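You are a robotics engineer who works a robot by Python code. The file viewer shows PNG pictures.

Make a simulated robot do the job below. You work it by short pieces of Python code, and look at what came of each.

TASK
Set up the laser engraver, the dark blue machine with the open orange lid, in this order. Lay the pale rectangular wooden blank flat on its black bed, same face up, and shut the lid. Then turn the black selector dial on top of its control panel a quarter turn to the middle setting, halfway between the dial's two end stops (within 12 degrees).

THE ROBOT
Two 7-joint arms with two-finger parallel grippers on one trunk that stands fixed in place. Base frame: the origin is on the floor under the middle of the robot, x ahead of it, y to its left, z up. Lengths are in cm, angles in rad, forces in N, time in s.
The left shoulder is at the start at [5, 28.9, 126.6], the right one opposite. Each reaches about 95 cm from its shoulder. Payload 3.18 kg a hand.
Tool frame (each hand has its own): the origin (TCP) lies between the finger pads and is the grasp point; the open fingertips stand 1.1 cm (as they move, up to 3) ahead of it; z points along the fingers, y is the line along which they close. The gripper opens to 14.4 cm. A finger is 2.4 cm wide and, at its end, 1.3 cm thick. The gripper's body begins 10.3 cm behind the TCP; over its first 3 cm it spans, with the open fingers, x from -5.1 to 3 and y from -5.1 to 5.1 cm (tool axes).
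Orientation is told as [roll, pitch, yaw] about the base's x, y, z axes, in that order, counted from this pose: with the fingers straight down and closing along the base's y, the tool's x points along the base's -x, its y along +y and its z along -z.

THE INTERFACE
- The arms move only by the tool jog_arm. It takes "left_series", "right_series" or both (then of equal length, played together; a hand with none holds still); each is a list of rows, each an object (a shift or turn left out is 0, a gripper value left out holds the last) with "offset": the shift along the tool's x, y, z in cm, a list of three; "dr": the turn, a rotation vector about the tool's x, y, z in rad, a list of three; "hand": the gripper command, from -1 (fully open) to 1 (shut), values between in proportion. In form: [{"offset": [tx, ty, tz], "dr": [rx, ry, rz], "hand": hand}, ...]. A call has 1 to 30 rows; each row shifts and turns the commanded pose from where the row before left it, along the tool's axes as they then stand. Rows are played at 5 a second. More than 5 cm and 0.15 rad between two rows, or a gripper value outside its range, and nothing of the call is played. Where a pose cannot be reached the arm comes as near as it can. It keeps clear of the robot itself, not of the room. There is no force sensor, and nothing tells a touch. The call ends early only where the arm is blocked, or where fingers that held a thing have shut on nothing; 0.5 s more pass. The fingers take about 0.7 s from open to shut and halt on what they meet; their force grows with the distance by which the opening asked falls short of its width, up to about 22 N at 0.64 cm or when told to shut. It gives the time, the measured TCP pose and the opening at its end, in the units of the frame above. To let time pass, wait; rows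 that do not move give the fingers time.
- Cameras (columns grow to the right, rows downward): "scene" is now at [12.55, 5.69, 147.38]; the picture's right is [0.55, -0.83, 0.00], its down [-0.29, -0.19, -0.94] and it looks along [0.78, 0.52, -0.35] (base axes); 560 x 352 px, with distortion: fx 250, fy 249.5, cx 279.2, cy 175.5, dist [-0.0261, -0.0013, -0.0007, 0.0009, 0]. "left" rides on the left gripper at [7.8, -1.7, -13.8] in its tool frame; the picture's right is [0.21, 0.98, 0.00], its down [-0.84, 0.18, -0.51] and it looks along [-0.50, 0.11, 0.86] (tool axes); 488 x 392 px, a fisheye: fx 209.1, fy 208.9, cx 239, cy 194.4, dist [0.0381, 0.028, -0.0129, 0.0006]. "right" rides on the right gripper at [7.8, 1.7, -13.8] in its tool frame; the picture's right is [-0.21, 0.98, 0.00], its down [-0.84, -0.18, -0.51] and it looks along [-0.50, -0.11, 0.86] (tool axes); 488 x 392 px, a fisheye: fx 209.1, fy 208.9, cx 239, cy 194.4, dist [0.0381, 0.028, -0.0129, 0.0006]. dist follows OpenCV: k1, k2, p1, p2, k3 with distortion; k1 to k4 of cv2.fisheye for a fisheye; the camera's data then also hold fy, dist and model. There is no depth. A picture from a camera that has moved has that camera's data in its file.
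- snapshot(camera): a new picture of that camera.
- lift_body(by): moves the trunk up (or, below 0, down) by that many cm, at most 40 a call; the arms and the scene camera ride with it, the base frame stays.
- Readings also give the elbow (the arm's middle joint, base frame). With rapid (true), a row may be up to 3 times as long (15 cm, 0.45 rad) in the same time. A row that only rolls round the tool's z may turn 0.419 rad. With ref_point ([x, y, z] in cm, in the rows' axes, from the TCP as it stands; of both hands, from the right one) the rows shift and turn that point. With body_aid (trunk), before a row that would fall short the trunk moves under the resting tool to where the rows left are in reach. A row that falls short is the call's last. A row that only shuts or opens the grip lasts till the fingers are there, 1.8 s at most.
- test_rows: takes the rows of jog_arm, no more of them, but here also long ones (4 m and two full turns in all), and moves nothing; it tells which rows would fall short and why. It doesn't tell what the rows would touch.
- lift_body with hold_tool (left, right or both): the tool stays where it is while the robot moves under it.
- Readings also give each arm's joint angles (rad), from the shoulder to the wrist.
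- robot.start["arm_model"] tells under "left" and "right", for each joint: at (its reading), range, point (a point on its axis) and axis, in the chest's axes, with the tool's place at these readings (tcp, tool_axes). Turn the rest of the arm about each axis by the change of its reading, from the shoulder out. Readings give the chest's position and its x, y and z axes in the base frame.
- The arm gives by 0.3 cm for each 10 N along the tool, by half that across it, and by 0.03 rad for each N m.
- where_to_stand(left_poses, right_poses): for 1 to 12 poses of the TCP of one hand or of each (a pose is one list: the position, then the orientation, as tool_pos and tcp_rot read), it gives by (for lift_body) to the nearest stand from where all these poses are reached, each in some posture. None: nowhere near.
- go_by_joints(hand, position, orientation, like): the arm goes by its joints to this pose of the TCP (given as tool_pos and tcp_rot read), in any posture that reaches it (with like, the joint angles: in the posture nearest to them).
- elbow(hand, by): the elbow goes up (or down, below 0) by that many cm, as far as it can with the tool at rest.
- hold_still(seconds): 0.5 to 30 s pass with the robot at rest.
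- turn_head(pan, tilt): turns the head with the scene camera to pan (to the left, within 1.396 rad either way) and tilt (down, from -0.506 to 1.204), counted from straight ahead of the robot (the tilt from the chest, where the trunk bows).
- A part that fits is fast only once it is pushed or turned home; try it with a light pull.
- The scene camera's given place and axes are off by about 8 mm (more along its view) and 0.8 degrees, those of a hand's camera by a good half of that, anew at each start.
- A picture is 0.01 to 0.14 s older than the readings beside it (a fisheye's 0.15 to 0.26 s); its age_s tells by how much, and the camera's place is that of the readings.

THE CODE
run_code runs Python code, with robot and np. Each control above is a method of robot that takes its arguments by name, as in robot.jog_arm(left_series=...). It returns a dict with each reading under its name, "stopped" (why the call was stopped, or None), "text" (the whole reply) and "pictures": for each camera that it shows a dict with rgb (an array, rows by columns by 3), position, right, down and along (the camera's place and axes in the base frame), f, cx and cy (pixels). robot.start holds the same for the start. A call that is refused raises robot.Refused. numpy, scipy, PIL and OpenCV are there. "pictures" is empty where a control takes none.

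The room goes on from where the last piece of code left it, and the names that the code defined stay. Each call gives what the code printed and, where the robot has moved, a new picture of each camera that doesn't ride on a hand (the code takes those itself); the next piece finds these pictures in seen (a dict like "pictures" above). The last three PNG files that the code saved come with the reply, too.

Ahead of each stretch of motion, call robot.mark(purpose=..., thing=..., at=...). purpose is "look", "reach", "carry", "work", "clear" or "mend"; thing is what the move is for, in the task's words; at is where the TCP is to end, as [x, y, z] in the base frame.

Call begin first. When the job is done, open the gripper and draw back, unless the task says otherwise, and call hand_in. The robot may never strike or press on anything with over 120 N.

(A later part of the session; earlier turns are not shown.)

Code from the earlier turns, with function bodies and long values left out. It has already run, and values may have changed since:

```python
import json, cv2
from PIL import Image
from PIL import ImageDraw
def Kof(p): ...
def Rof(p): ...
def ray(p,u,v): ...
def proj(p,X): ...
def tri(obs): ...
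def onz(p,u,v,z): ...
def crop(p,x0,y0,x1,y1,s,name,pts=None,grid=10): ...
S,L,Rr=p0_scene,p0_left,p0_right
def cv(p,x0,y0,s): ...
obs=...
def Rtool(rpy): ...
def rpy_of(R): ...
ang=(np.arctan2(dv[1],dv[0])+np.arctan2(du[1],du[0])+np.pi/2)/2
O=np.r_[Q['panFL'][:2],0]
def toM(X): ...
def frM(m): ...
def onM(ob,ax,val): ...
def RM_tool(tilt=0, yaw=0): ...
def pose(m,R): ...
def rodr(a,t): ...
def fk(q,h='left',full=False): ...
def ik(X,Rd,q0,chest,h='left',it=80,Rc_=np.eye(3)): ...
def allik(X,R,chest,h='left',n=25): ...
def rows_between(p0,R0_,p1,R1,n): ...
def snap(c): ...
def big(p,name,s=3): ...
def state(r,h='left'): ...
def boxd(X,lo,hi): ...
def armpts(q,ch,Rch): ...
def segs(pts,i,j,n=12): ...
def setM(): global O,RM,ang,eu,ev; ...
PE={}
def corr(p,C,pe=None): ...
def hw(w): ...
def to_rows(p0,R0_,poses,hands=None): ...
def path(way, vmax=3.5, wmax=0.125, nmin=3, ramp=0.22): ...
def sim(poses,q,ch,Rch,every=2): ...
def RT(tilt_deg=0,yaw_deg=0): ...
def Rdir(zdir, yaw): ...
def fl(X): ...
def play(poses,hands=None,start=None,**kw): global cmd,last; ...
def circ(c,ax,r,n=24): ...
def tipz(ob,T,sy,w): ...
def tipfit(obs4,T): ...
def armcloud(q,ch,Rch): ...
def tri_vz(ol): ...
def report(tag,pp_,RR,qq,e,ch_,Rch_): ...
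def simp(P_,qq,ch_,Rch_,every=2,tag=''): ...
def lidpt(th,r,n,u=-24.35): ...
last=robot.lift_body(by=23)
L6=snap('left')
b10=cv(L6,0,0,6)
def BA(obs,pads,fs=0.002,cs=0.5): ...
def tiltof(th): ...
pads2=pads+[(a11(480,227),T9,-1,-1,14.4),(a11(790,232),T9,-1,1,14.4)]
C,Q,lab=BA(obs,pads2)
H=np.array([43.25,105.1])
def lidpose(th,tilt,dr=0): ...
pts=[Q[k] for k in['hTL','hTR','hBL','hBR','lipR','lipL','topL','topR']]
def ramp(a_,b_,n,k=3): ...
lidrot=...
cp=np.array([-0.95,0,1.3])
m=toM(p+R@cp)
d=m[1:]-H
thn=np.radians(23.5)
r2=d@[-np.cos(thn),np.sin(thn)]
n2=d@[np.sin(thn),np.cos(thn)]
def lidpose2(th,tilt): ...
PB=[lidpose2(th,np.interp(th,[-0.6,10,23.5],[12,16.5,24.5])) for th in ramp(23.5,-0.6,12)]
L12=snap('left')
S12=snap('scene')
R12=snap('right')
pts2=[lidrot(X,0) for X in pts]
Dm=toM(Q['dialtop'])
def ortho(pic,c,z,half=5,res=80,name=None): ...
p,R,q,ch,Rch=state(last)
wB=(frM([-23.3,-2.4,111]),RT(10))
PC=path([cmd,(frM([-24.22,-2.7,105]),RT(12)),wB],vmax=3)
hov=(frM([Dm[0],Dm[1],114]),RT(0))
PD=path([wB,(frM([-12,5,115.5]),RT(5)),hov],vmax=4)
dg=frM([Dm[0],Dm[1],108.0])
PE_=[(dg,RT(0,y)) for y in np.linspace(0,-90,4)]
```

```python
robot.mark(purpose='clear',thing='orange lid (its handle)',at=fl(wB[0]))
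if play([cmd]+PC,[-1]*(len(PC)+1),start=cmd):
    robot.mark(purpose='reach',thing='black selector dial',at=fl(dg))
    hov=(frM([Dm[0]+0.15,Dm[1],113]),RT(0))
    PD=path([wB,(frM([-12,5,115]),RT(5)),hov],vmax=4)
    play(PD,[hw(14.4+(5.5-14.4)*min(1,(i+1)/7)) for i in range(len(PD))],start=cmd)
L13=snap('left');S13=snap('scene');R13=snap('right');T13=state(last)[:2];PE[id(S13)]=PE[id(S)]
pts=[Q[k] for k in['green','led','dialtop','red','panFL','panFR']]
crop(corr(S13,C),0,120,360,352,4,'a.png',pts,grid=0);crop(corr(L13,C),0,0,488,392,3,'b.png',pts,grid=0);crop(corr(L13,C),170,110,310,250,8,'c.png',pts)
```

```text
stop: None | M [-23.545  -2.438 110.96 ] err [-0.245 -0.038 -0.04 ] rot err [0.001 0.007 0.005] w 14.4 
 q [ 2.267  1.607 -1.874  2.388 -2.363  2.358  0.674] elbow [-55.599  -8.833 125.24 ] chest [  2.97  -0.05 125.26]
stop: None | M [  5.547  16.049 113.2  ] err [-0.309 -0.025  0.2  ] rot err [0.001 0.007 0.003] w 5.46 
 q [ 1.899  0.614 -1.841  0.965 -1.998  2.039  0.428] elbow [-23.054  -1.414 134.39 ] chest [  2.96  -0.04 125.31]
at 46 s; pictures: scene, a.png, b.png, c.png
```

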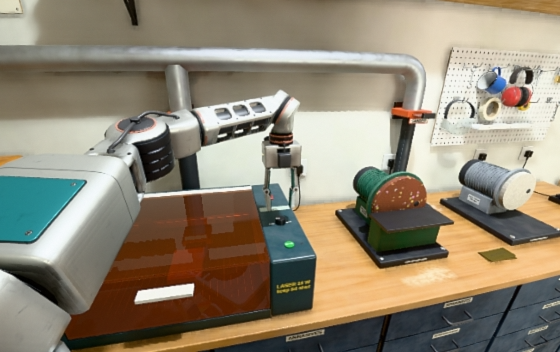

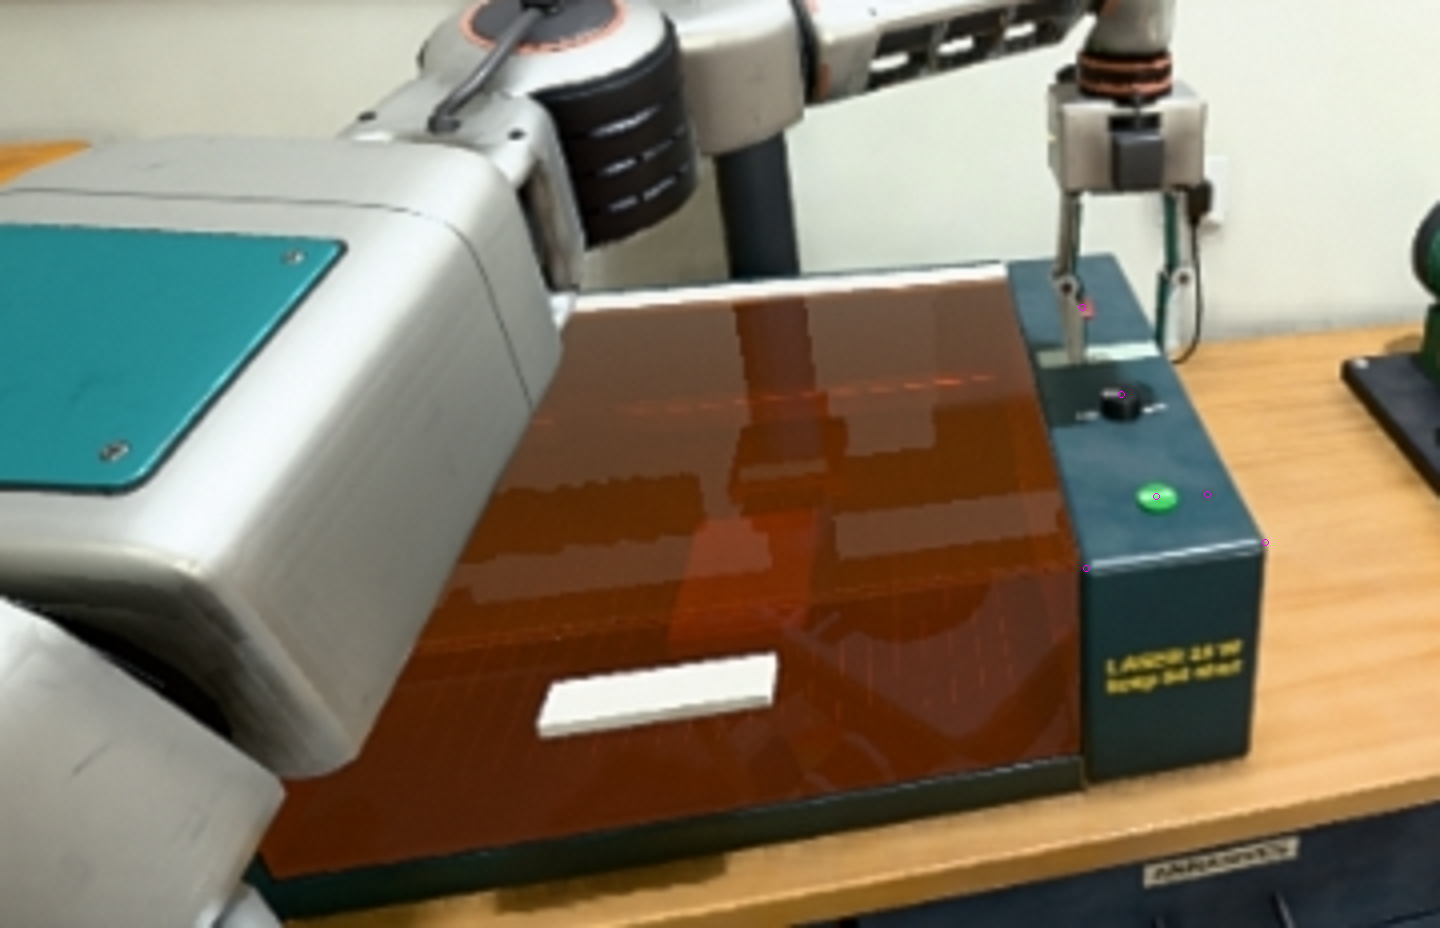

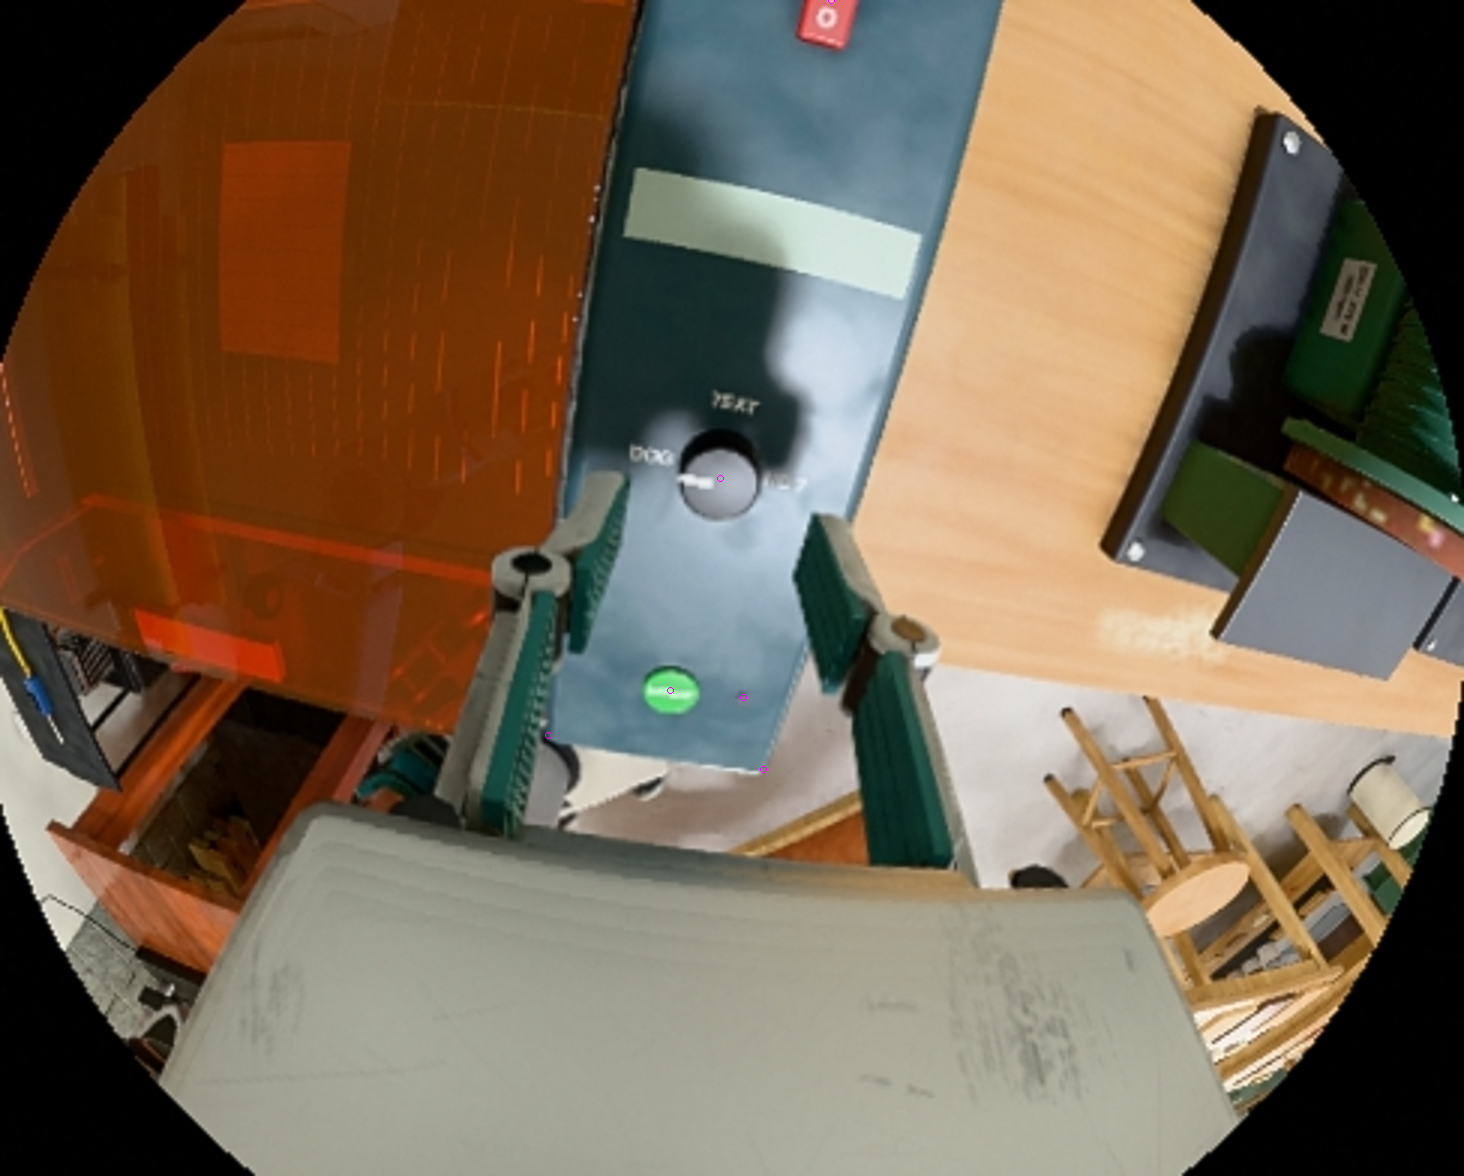

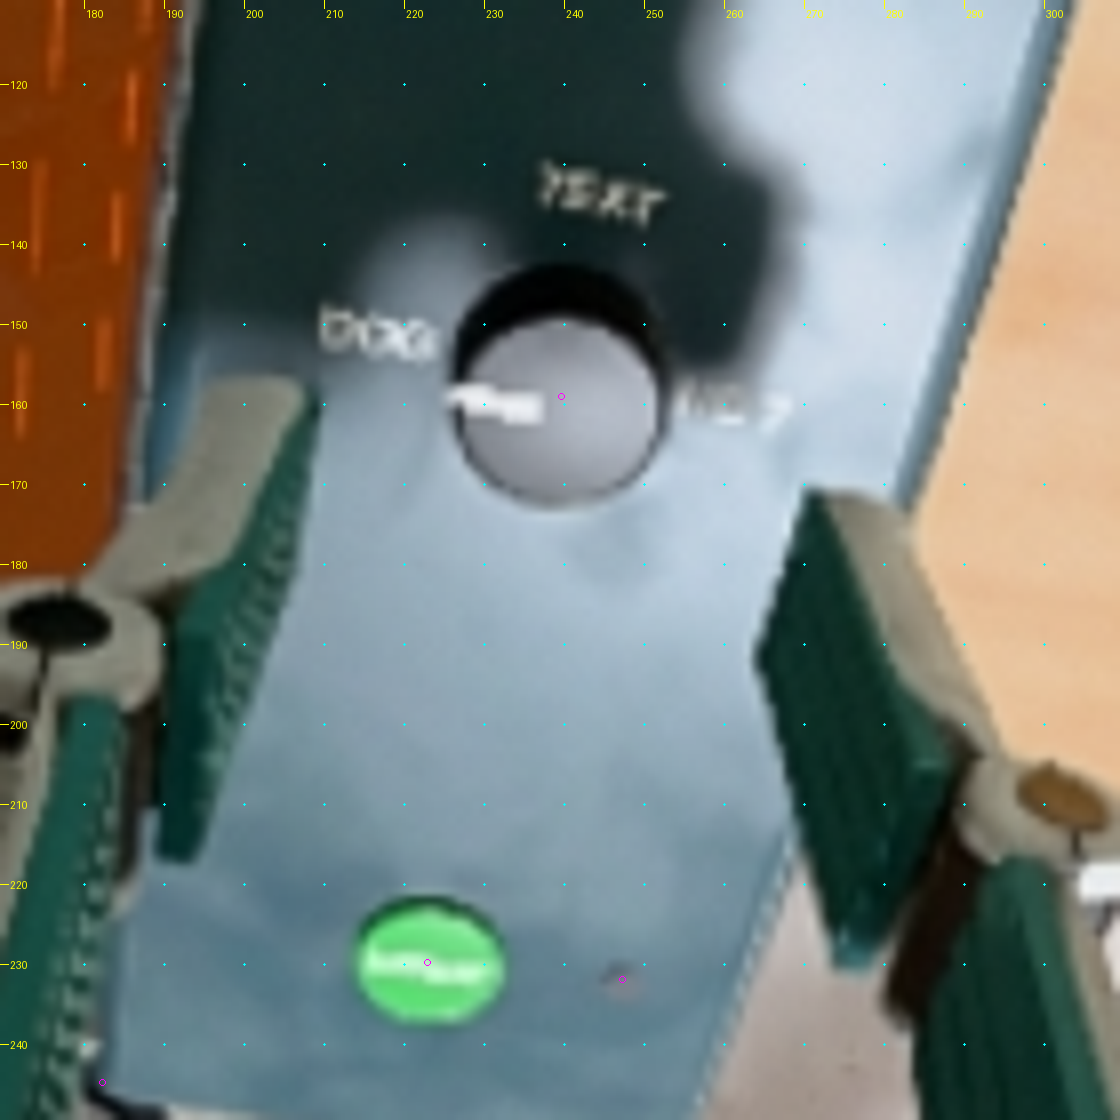

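```python
b14=cv(L13,170,110,8);bF13=cv(L13,0,0,3)
print(tipfit([b14(320,395),b14(300,570),b14(806,491),b14(756,660)],T13))
for k,v in {'dialtop':[b14(559,412)],'green':[b14(430,966)],'led':[b14(619,981)],'screw1':[bF13(1135,551)],'screw2':[bF13(1291,143)],'screw4':[bF13(1431,645)],'sandtabFR':[bF13(1386,678)]}.items(): obs[k]=obs[k]+v
obs['dispFL']=[b10(618,175),bF13(623,235)];obs['dispFR']=[b10(989,179),bF13(902,299)];obs['dispBL']=[b10(646,89),bF13(636,167)];obs['dispBR']=[b10(1015,91),bF13(921,234)];obs['text']=[b10(741,370),b14(600,196)]
Oold=O.copy()
C,Q,lab=BA(obs,pads2);setM();print(np.degrees(ang),O)
for k in ['green','led','dialtop','text','dispFL','dispFR','dispBL','dispBR','panFR','panFL']: print(k,Q[k],toM(Q[k]),lab[k])
print(PE[id(L13)],T13[0])
o_,d_=ray(corr(L13,C,np.zeros(6)),*b14(559,412)[1:]);print('direct',o_+d_*(Q['dialtop'][2]-o_[2])/d_[2])
crop(corr(S13,C),255,175,305,235,14,'a.png',[T13[0]+T13[1]@[-1.15,sy*2.75,z] for sy in(1,-1) for z in(1,2,3)],grid=0)
```

```text
(array([5.358, 2.41 ]), array([ 0.643, -0.622, -0.525,  0.917,  0.454, -0.796, -0.132,  0.228]))
scene [ 1.115 -0.035 -0.347] [-1.183  0.707 -0.218] [-0.001 -0.113 -0.237]
left [ 0.177  0.013 -0.493] [-0.305 -0.034  0.155] [-0.003 -0.24   0.226]
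right [-0.012 -0.24  -0.315] [-0.461 -0.045 -0.336] [ 0.     0.068 -0.244]
[-0.003  0.064  0.005] 69.6135900878346
45.15981324635407 [52.466 32.132  0.   ]
green [ 60.043  31.728 105.316] [  5.657   5.057 105.316] [0.1, 0.3, 0.2, 0.3, 0.5, 0.1, 0.3]
led [ 62.508  29.297 104.932] [  9.119   5.071 104.932] [0.2, 0.4, 0.3, 0.3, 0.3, 0.2, 0.3]
dialtop [ 67.81   39.462 106.598] [  5.711  16.017 106.598] [0.1, 0.1, 0.5, 0.1, 0.2, 0.4]
text [ 69.664  41.301 104.983] [  5.729  18.628 104.983] [0.1, 0.0]
dispFL [ 69.775  48.528 104.981] [  0.712  23.831 104.981] [0.2, 0.1]
dispFR [ 76.838  41.464 104.926] [ 10.701  23.802 104.926] [0.1, 0.1]
dispBL [ 71.495  50.195 105.054] [  0.756  26.226 105.054] [0.2, 0.1]
dispBR [ 78.559  43.171 104.957] [ 10.718  26.226 104.957] [0.0, 0.0]
panFR [ 60.586  24.118 104.664] [ 11.409   0.043 104.664] [0.2, 0.2, 0.3]
panFL [ 52.466  32.132 104.594] [  0.      0.    104.594] [0.2, 0.2, 0.1]
[ 0.058 -0.06  -0.098  0.    -0.002 -0.   ] [ 67.74  39.62 113.2 ]
direct [ 67.734  39.385 106.598]
at 46 s; pictures: a.png
```

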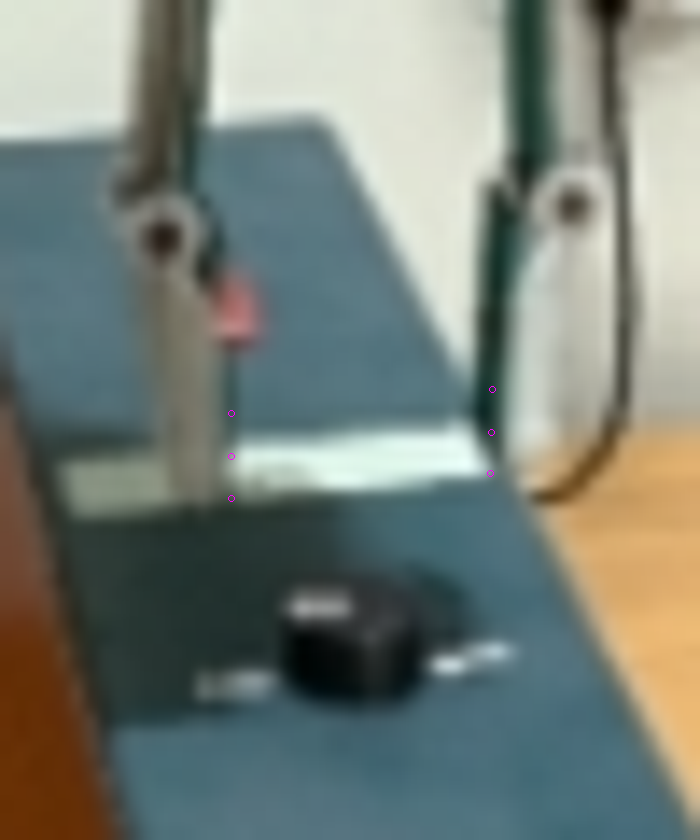

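```python
p,R,q,ch,Rch=state(last)
dg=np.array([67.78,39.43,108.15])
robot.mark(purpose='reach',thing='black selector dial',at=fl(dg))
Pg=path([(p,R),(dg,RT(0))],vmax=1.8)
play(Pg+Pg[-1:],[None]*len(Pg)+[1])
L14=snap('left');S14=snap('scene');T14=state(last)[:2];PE[id(S14)]=PE[id(S)]
crop(corr(S14,C),250,175,310,250,12,'a.png',None,grid=0);crop(corr(L14,C),170,110,310,250,8,'c.png',[Q['dialtop'],T14[0]+T14[1]@[0,0,T14[0][2]-106.6]])
PT=[(dg,RT(0,y)) for y in ramp(0,-90,12,2.5)]
print(robot.test_rows(left_series=to_rows(*cmd,PT))['text'])
```

```text
stop: None | M [  5.564  15.98  108.05 ] err [-0.148  0.007 -0.1  ] rot err [-0.002 -0.004 -0.004] w 3.18 
 q [ 1.808  0.642 -1.806  1.014 -1.99   1.943  0.511] elbow [-23.629  -0.654 131.97 ] chest [  2.92  -0.05 125.31]
every row is in reach
at 48 s; pictures: scene, a.png, c.png
```

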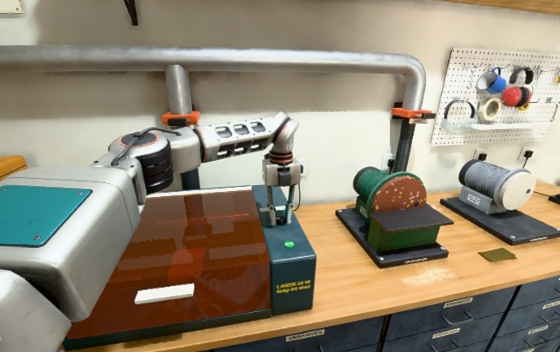

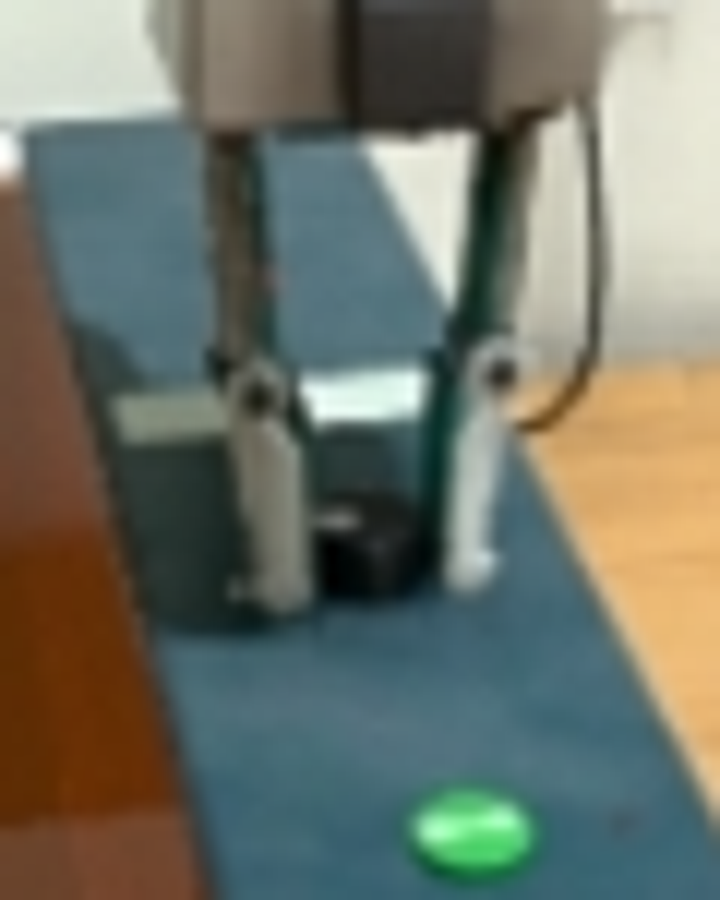

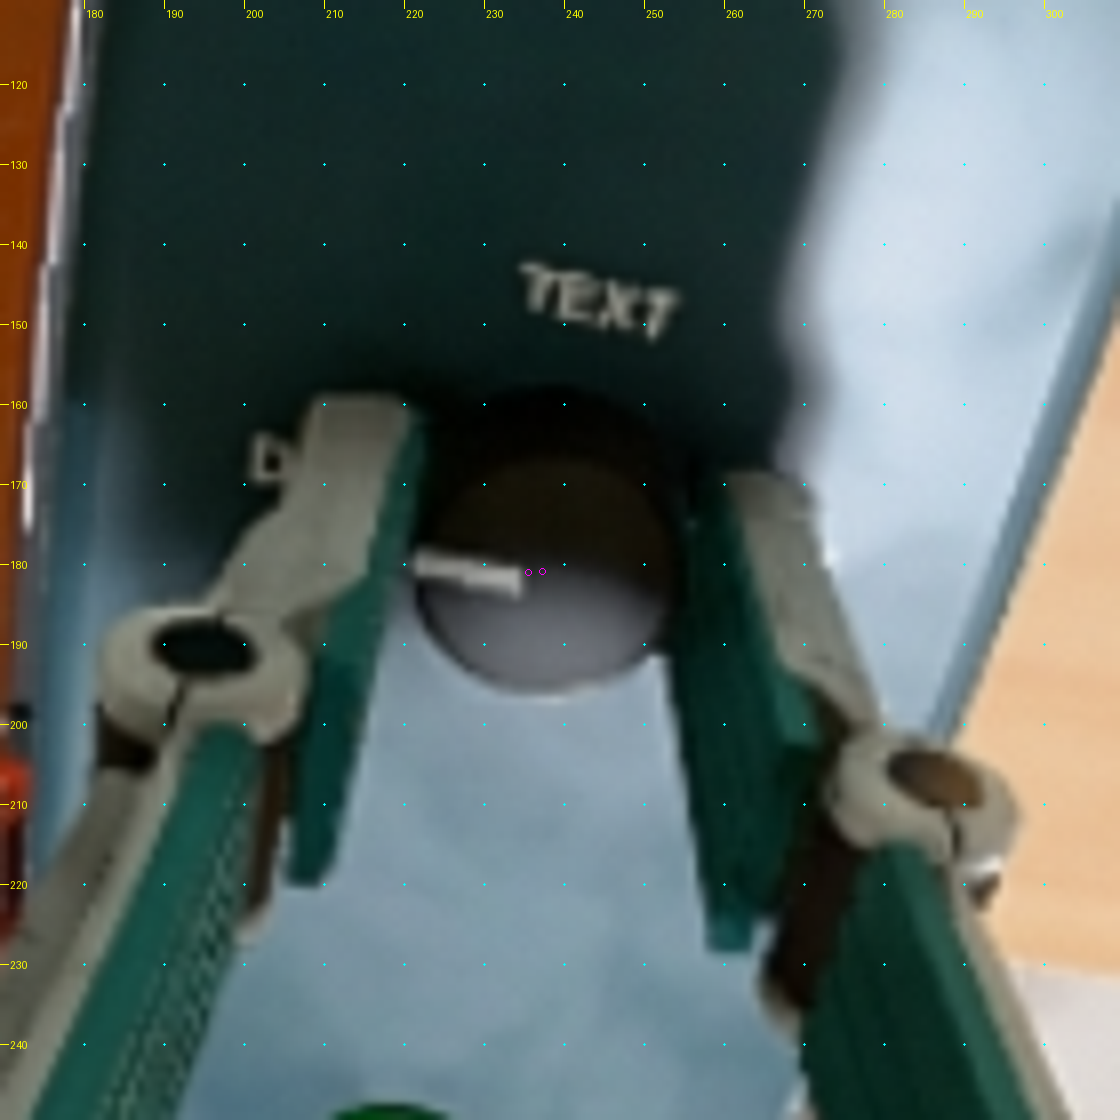

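```python
robot.mark(purpose='work',thing='black selector dial: quarter turn to the middle setting',at=fl(dg))
PT=[(dg,RT(0,y)) for y in ramp(0,-90,13,2.5)]
play(PT,start=cmd)
L15=snap('left');S15=snap('scene');T15=state(last)[:2]
Dm=toM(Q['dialtop'])
crop(L15,170,110,310,250,8,'c.png',None,grid=0)
def pointer(pic,name=None):
    im=ortho(pic,Dm,Dm[2]+0.05,half=4,res=80,name=name).astype(float).mean(2);n=im.shape[0]
    yy,xx=np.mgrid[:n,:n];x=(xx-n/2)/80;y=-(yy-n/2)/80;ins=np.hypot(x,y)<1.35
    thr=(im[ins].max()+np.percentile(im[ins],80))/2;m=ins&(im>thr)
    P_=np.c_[x[m],y[m]];c_=P_.mean(0);w_,V=np.linalg.eigh(np.cov(P_.T));a_=V[:,1]*np.sign(V[:,1]@c_)
    return c_,np.degrees(np.arctan2(c_[1],c_[0])),np.degrees(np.arctan2(a_[1],a_[0]))
print(pointer(L14,'a.png'),pointer(L15,'b.png'))
```

```text
stop: None | M [  5.529  16.242 108.   ] err [-0.183  0.269 -0.15 ] rot err [0.002 0.    0.001] w 3.18 
 q [ 1.862  0.634 -1.923  1.019 -1.881  1.876 -1.04 ] elbow [-23.941  -0.724 133.14 ] chest [  2.95  -0.02 125.31]
(array([-0.532, -0.148]), np.float64(-164.49033810695315), np.float64(-179.97523016647392)) (array([0.334, 0.121]), np.float64(19.988483768004482), np.float64(-32.429113712627334))
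at 51 s; pictures: scene, c.png, a.png, b.png
```

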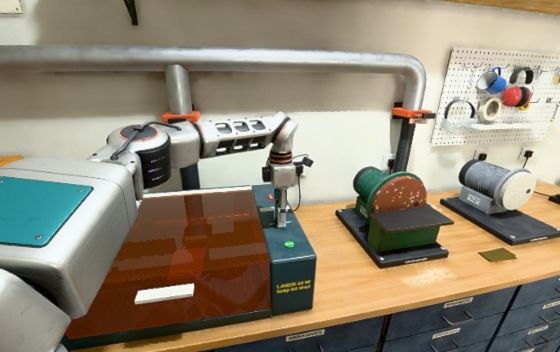

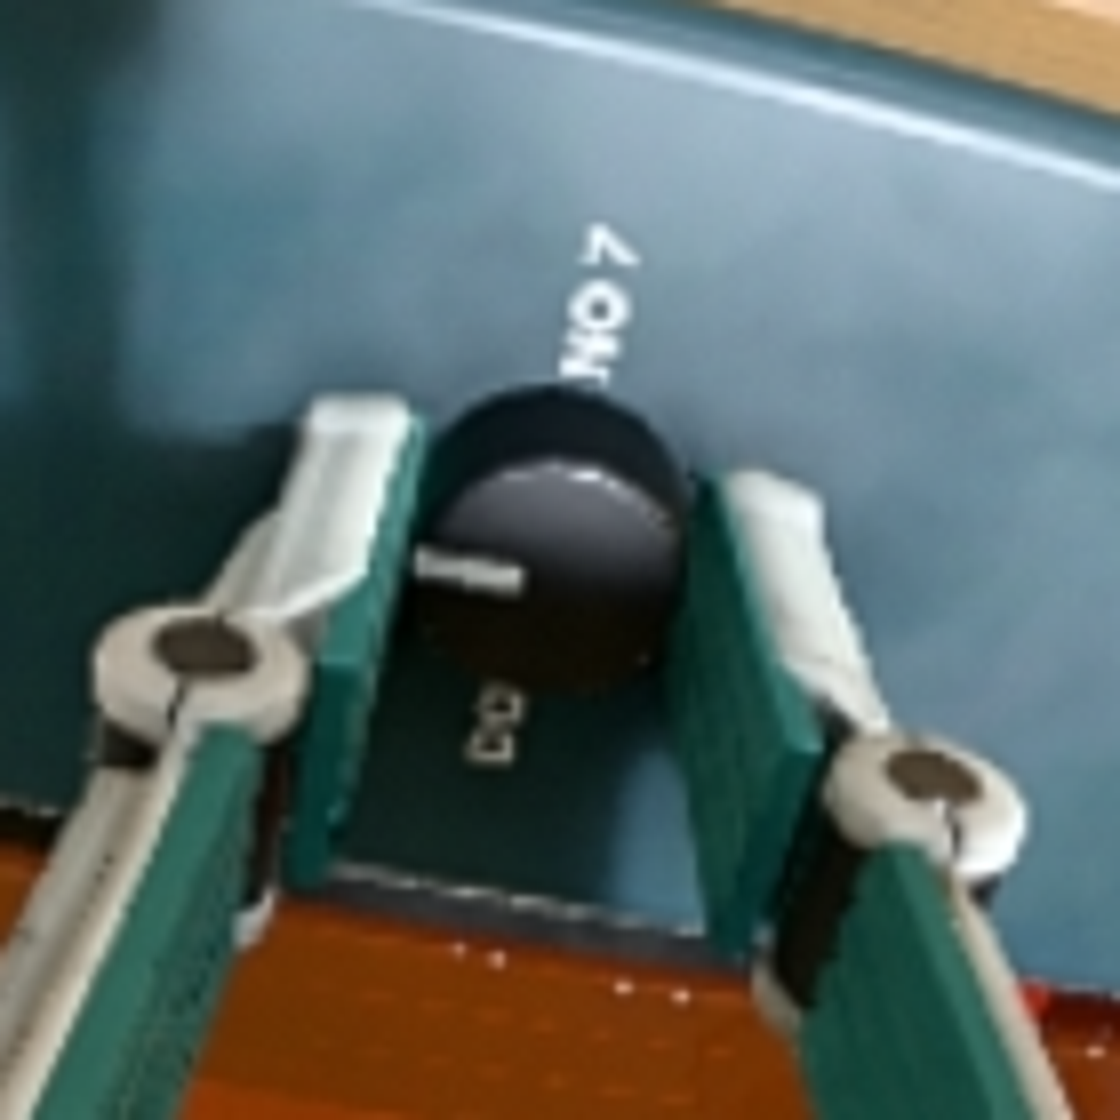

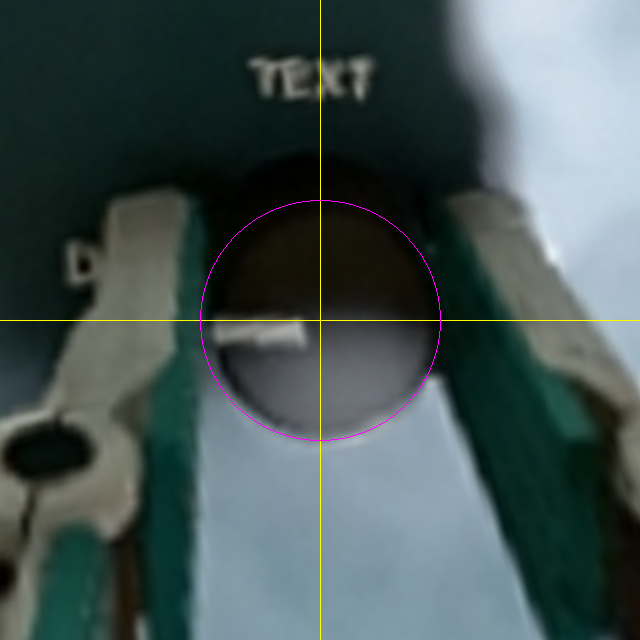

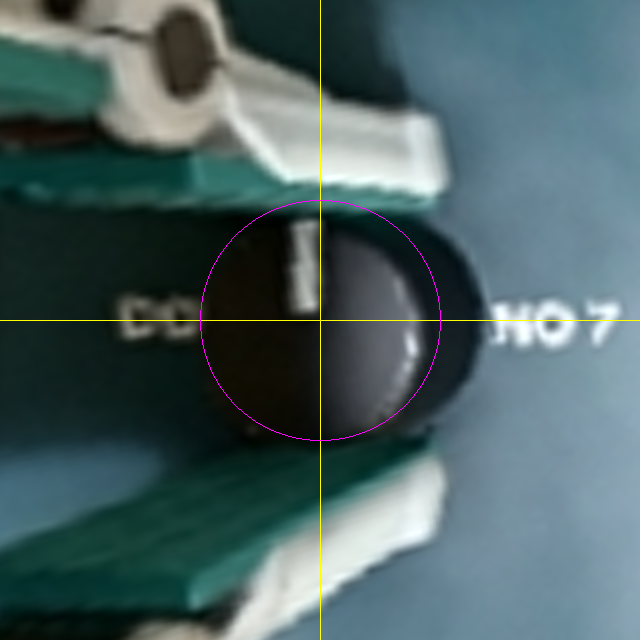

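```python
end=(frM([4,5,121]),RT(0,-90))
PF=path([cmd,(dg+[0,0,4.5],RT(0,-90)),end],vmax=3.5)
t=robot.test_rows(left_series=to_rows(*cmd,PF))['text'];print(t)
if 'every row' in t:
    robot.mark(purpose='clear',thing='black selector dial',at=fl(end[0]))
    play([cmd]+PF,[hw(6)]+[hw(min(14.4,6+2.1*i)) for i in range(len(PF))],start=cmd)
    L16=snap('left');S16=snap('scene');R16=snap('right');PE[id(S16)]=PE[id(S)]
    big(L16,'a.png');ortho(L16,Dm,Dm[2]+0.05,half=5,res=70,name='b.png');crop(corr(S16,C),60,150,340,352,5,'c.png',[Q[k] for k in['panFL','panFR','panBR','green','red']],grid=0)
```

```text
every row is in reach
stop: None | M [  3.999   5.102 120.71 ] err [-0.001  0.102 -0.29 ] rot err [-0.001  0.003 -0.002] w 14.39 
 q [ 2.142  0.707 -1.904  1.388 -1.878  2.096 -0.862] elbow [-28.125  -2.558 140.51 ] chest [  2.95  -0.04 125.31]
at 54 s; pictures: scene, a.png, b.png, c.png
```

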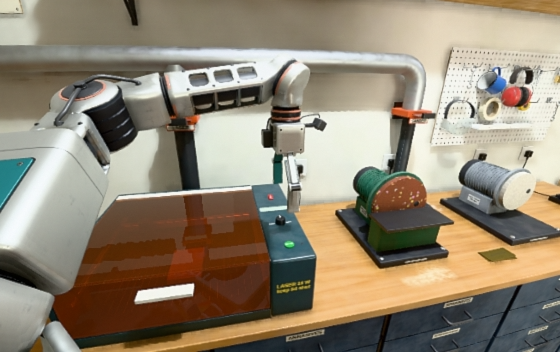

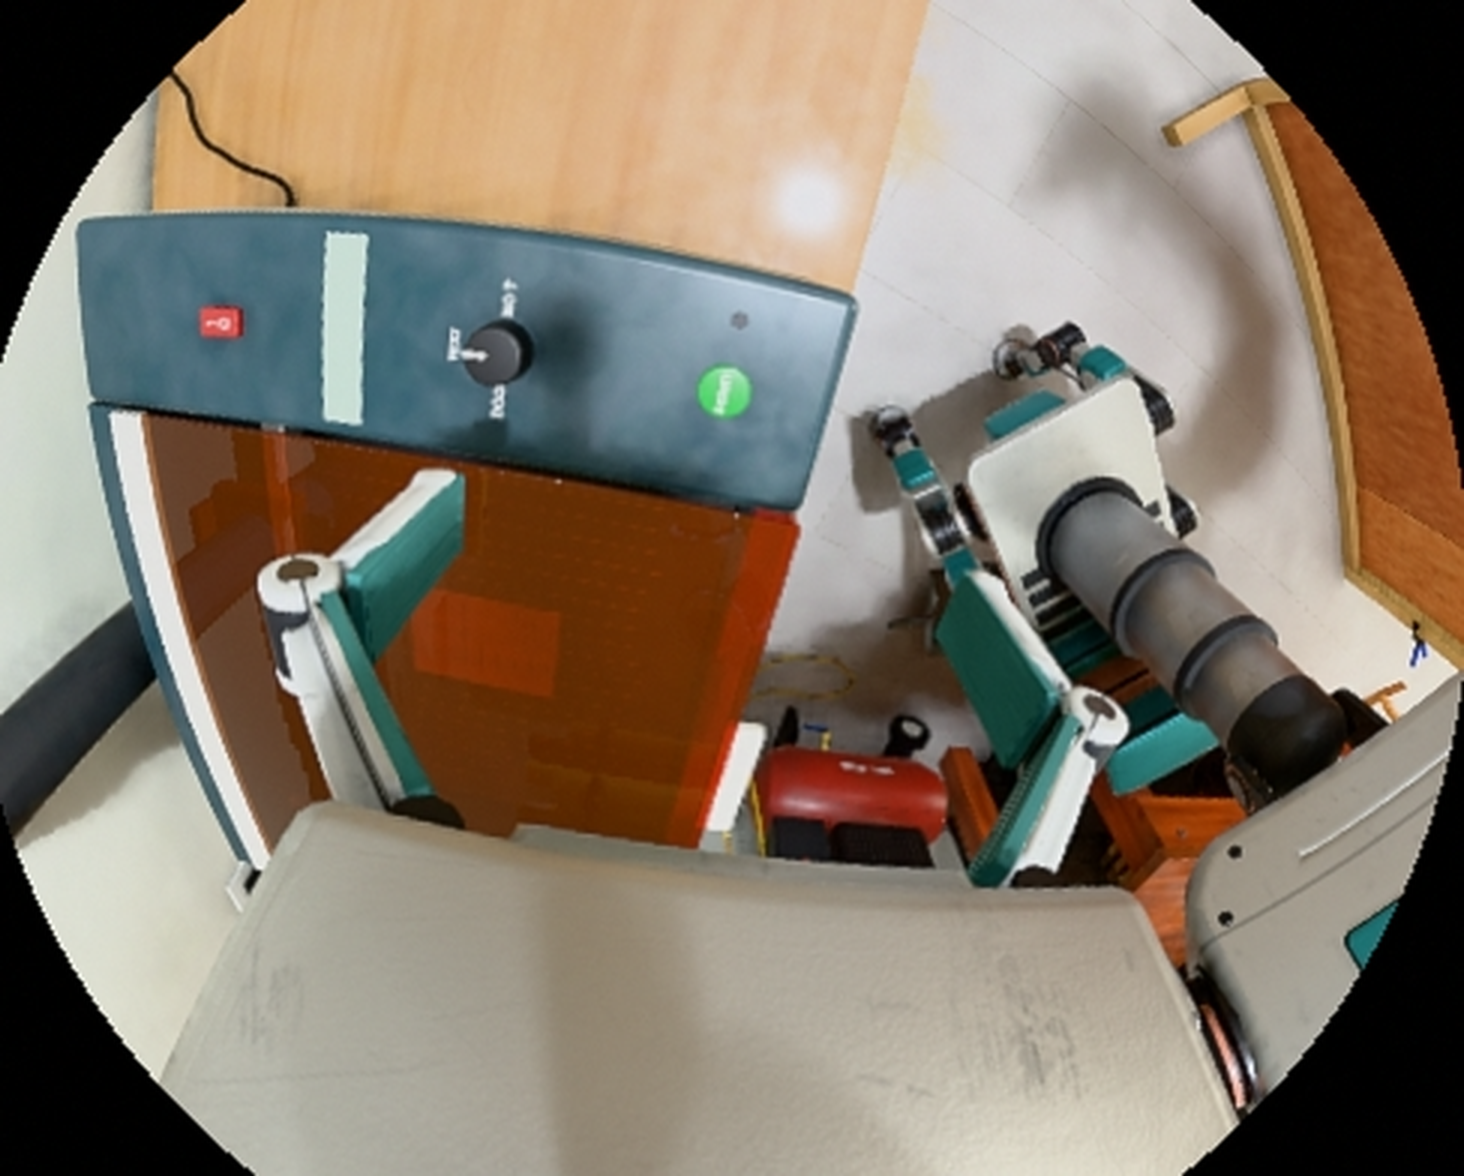

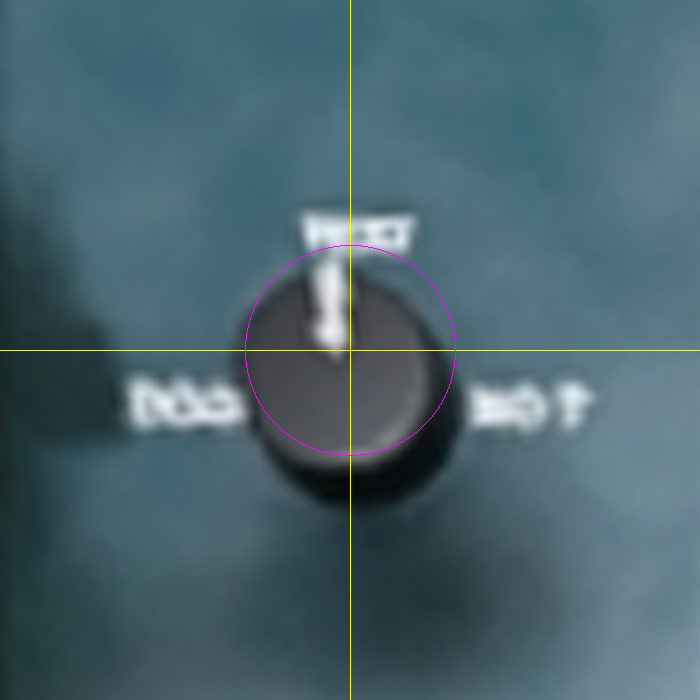

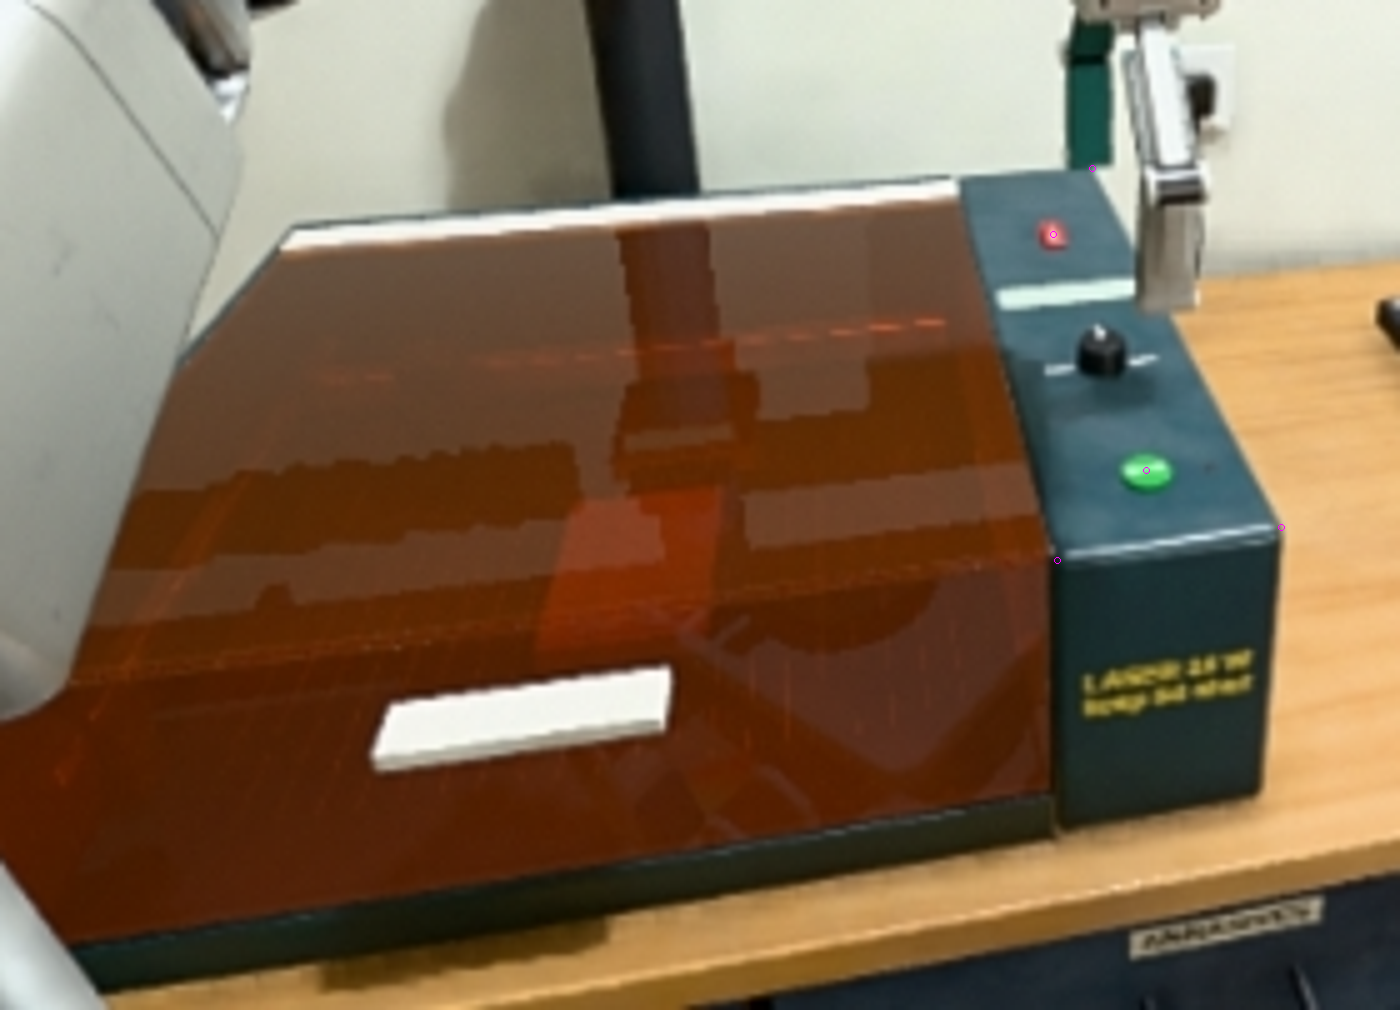

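Request:
hand_in()

```text
Handed in.
```

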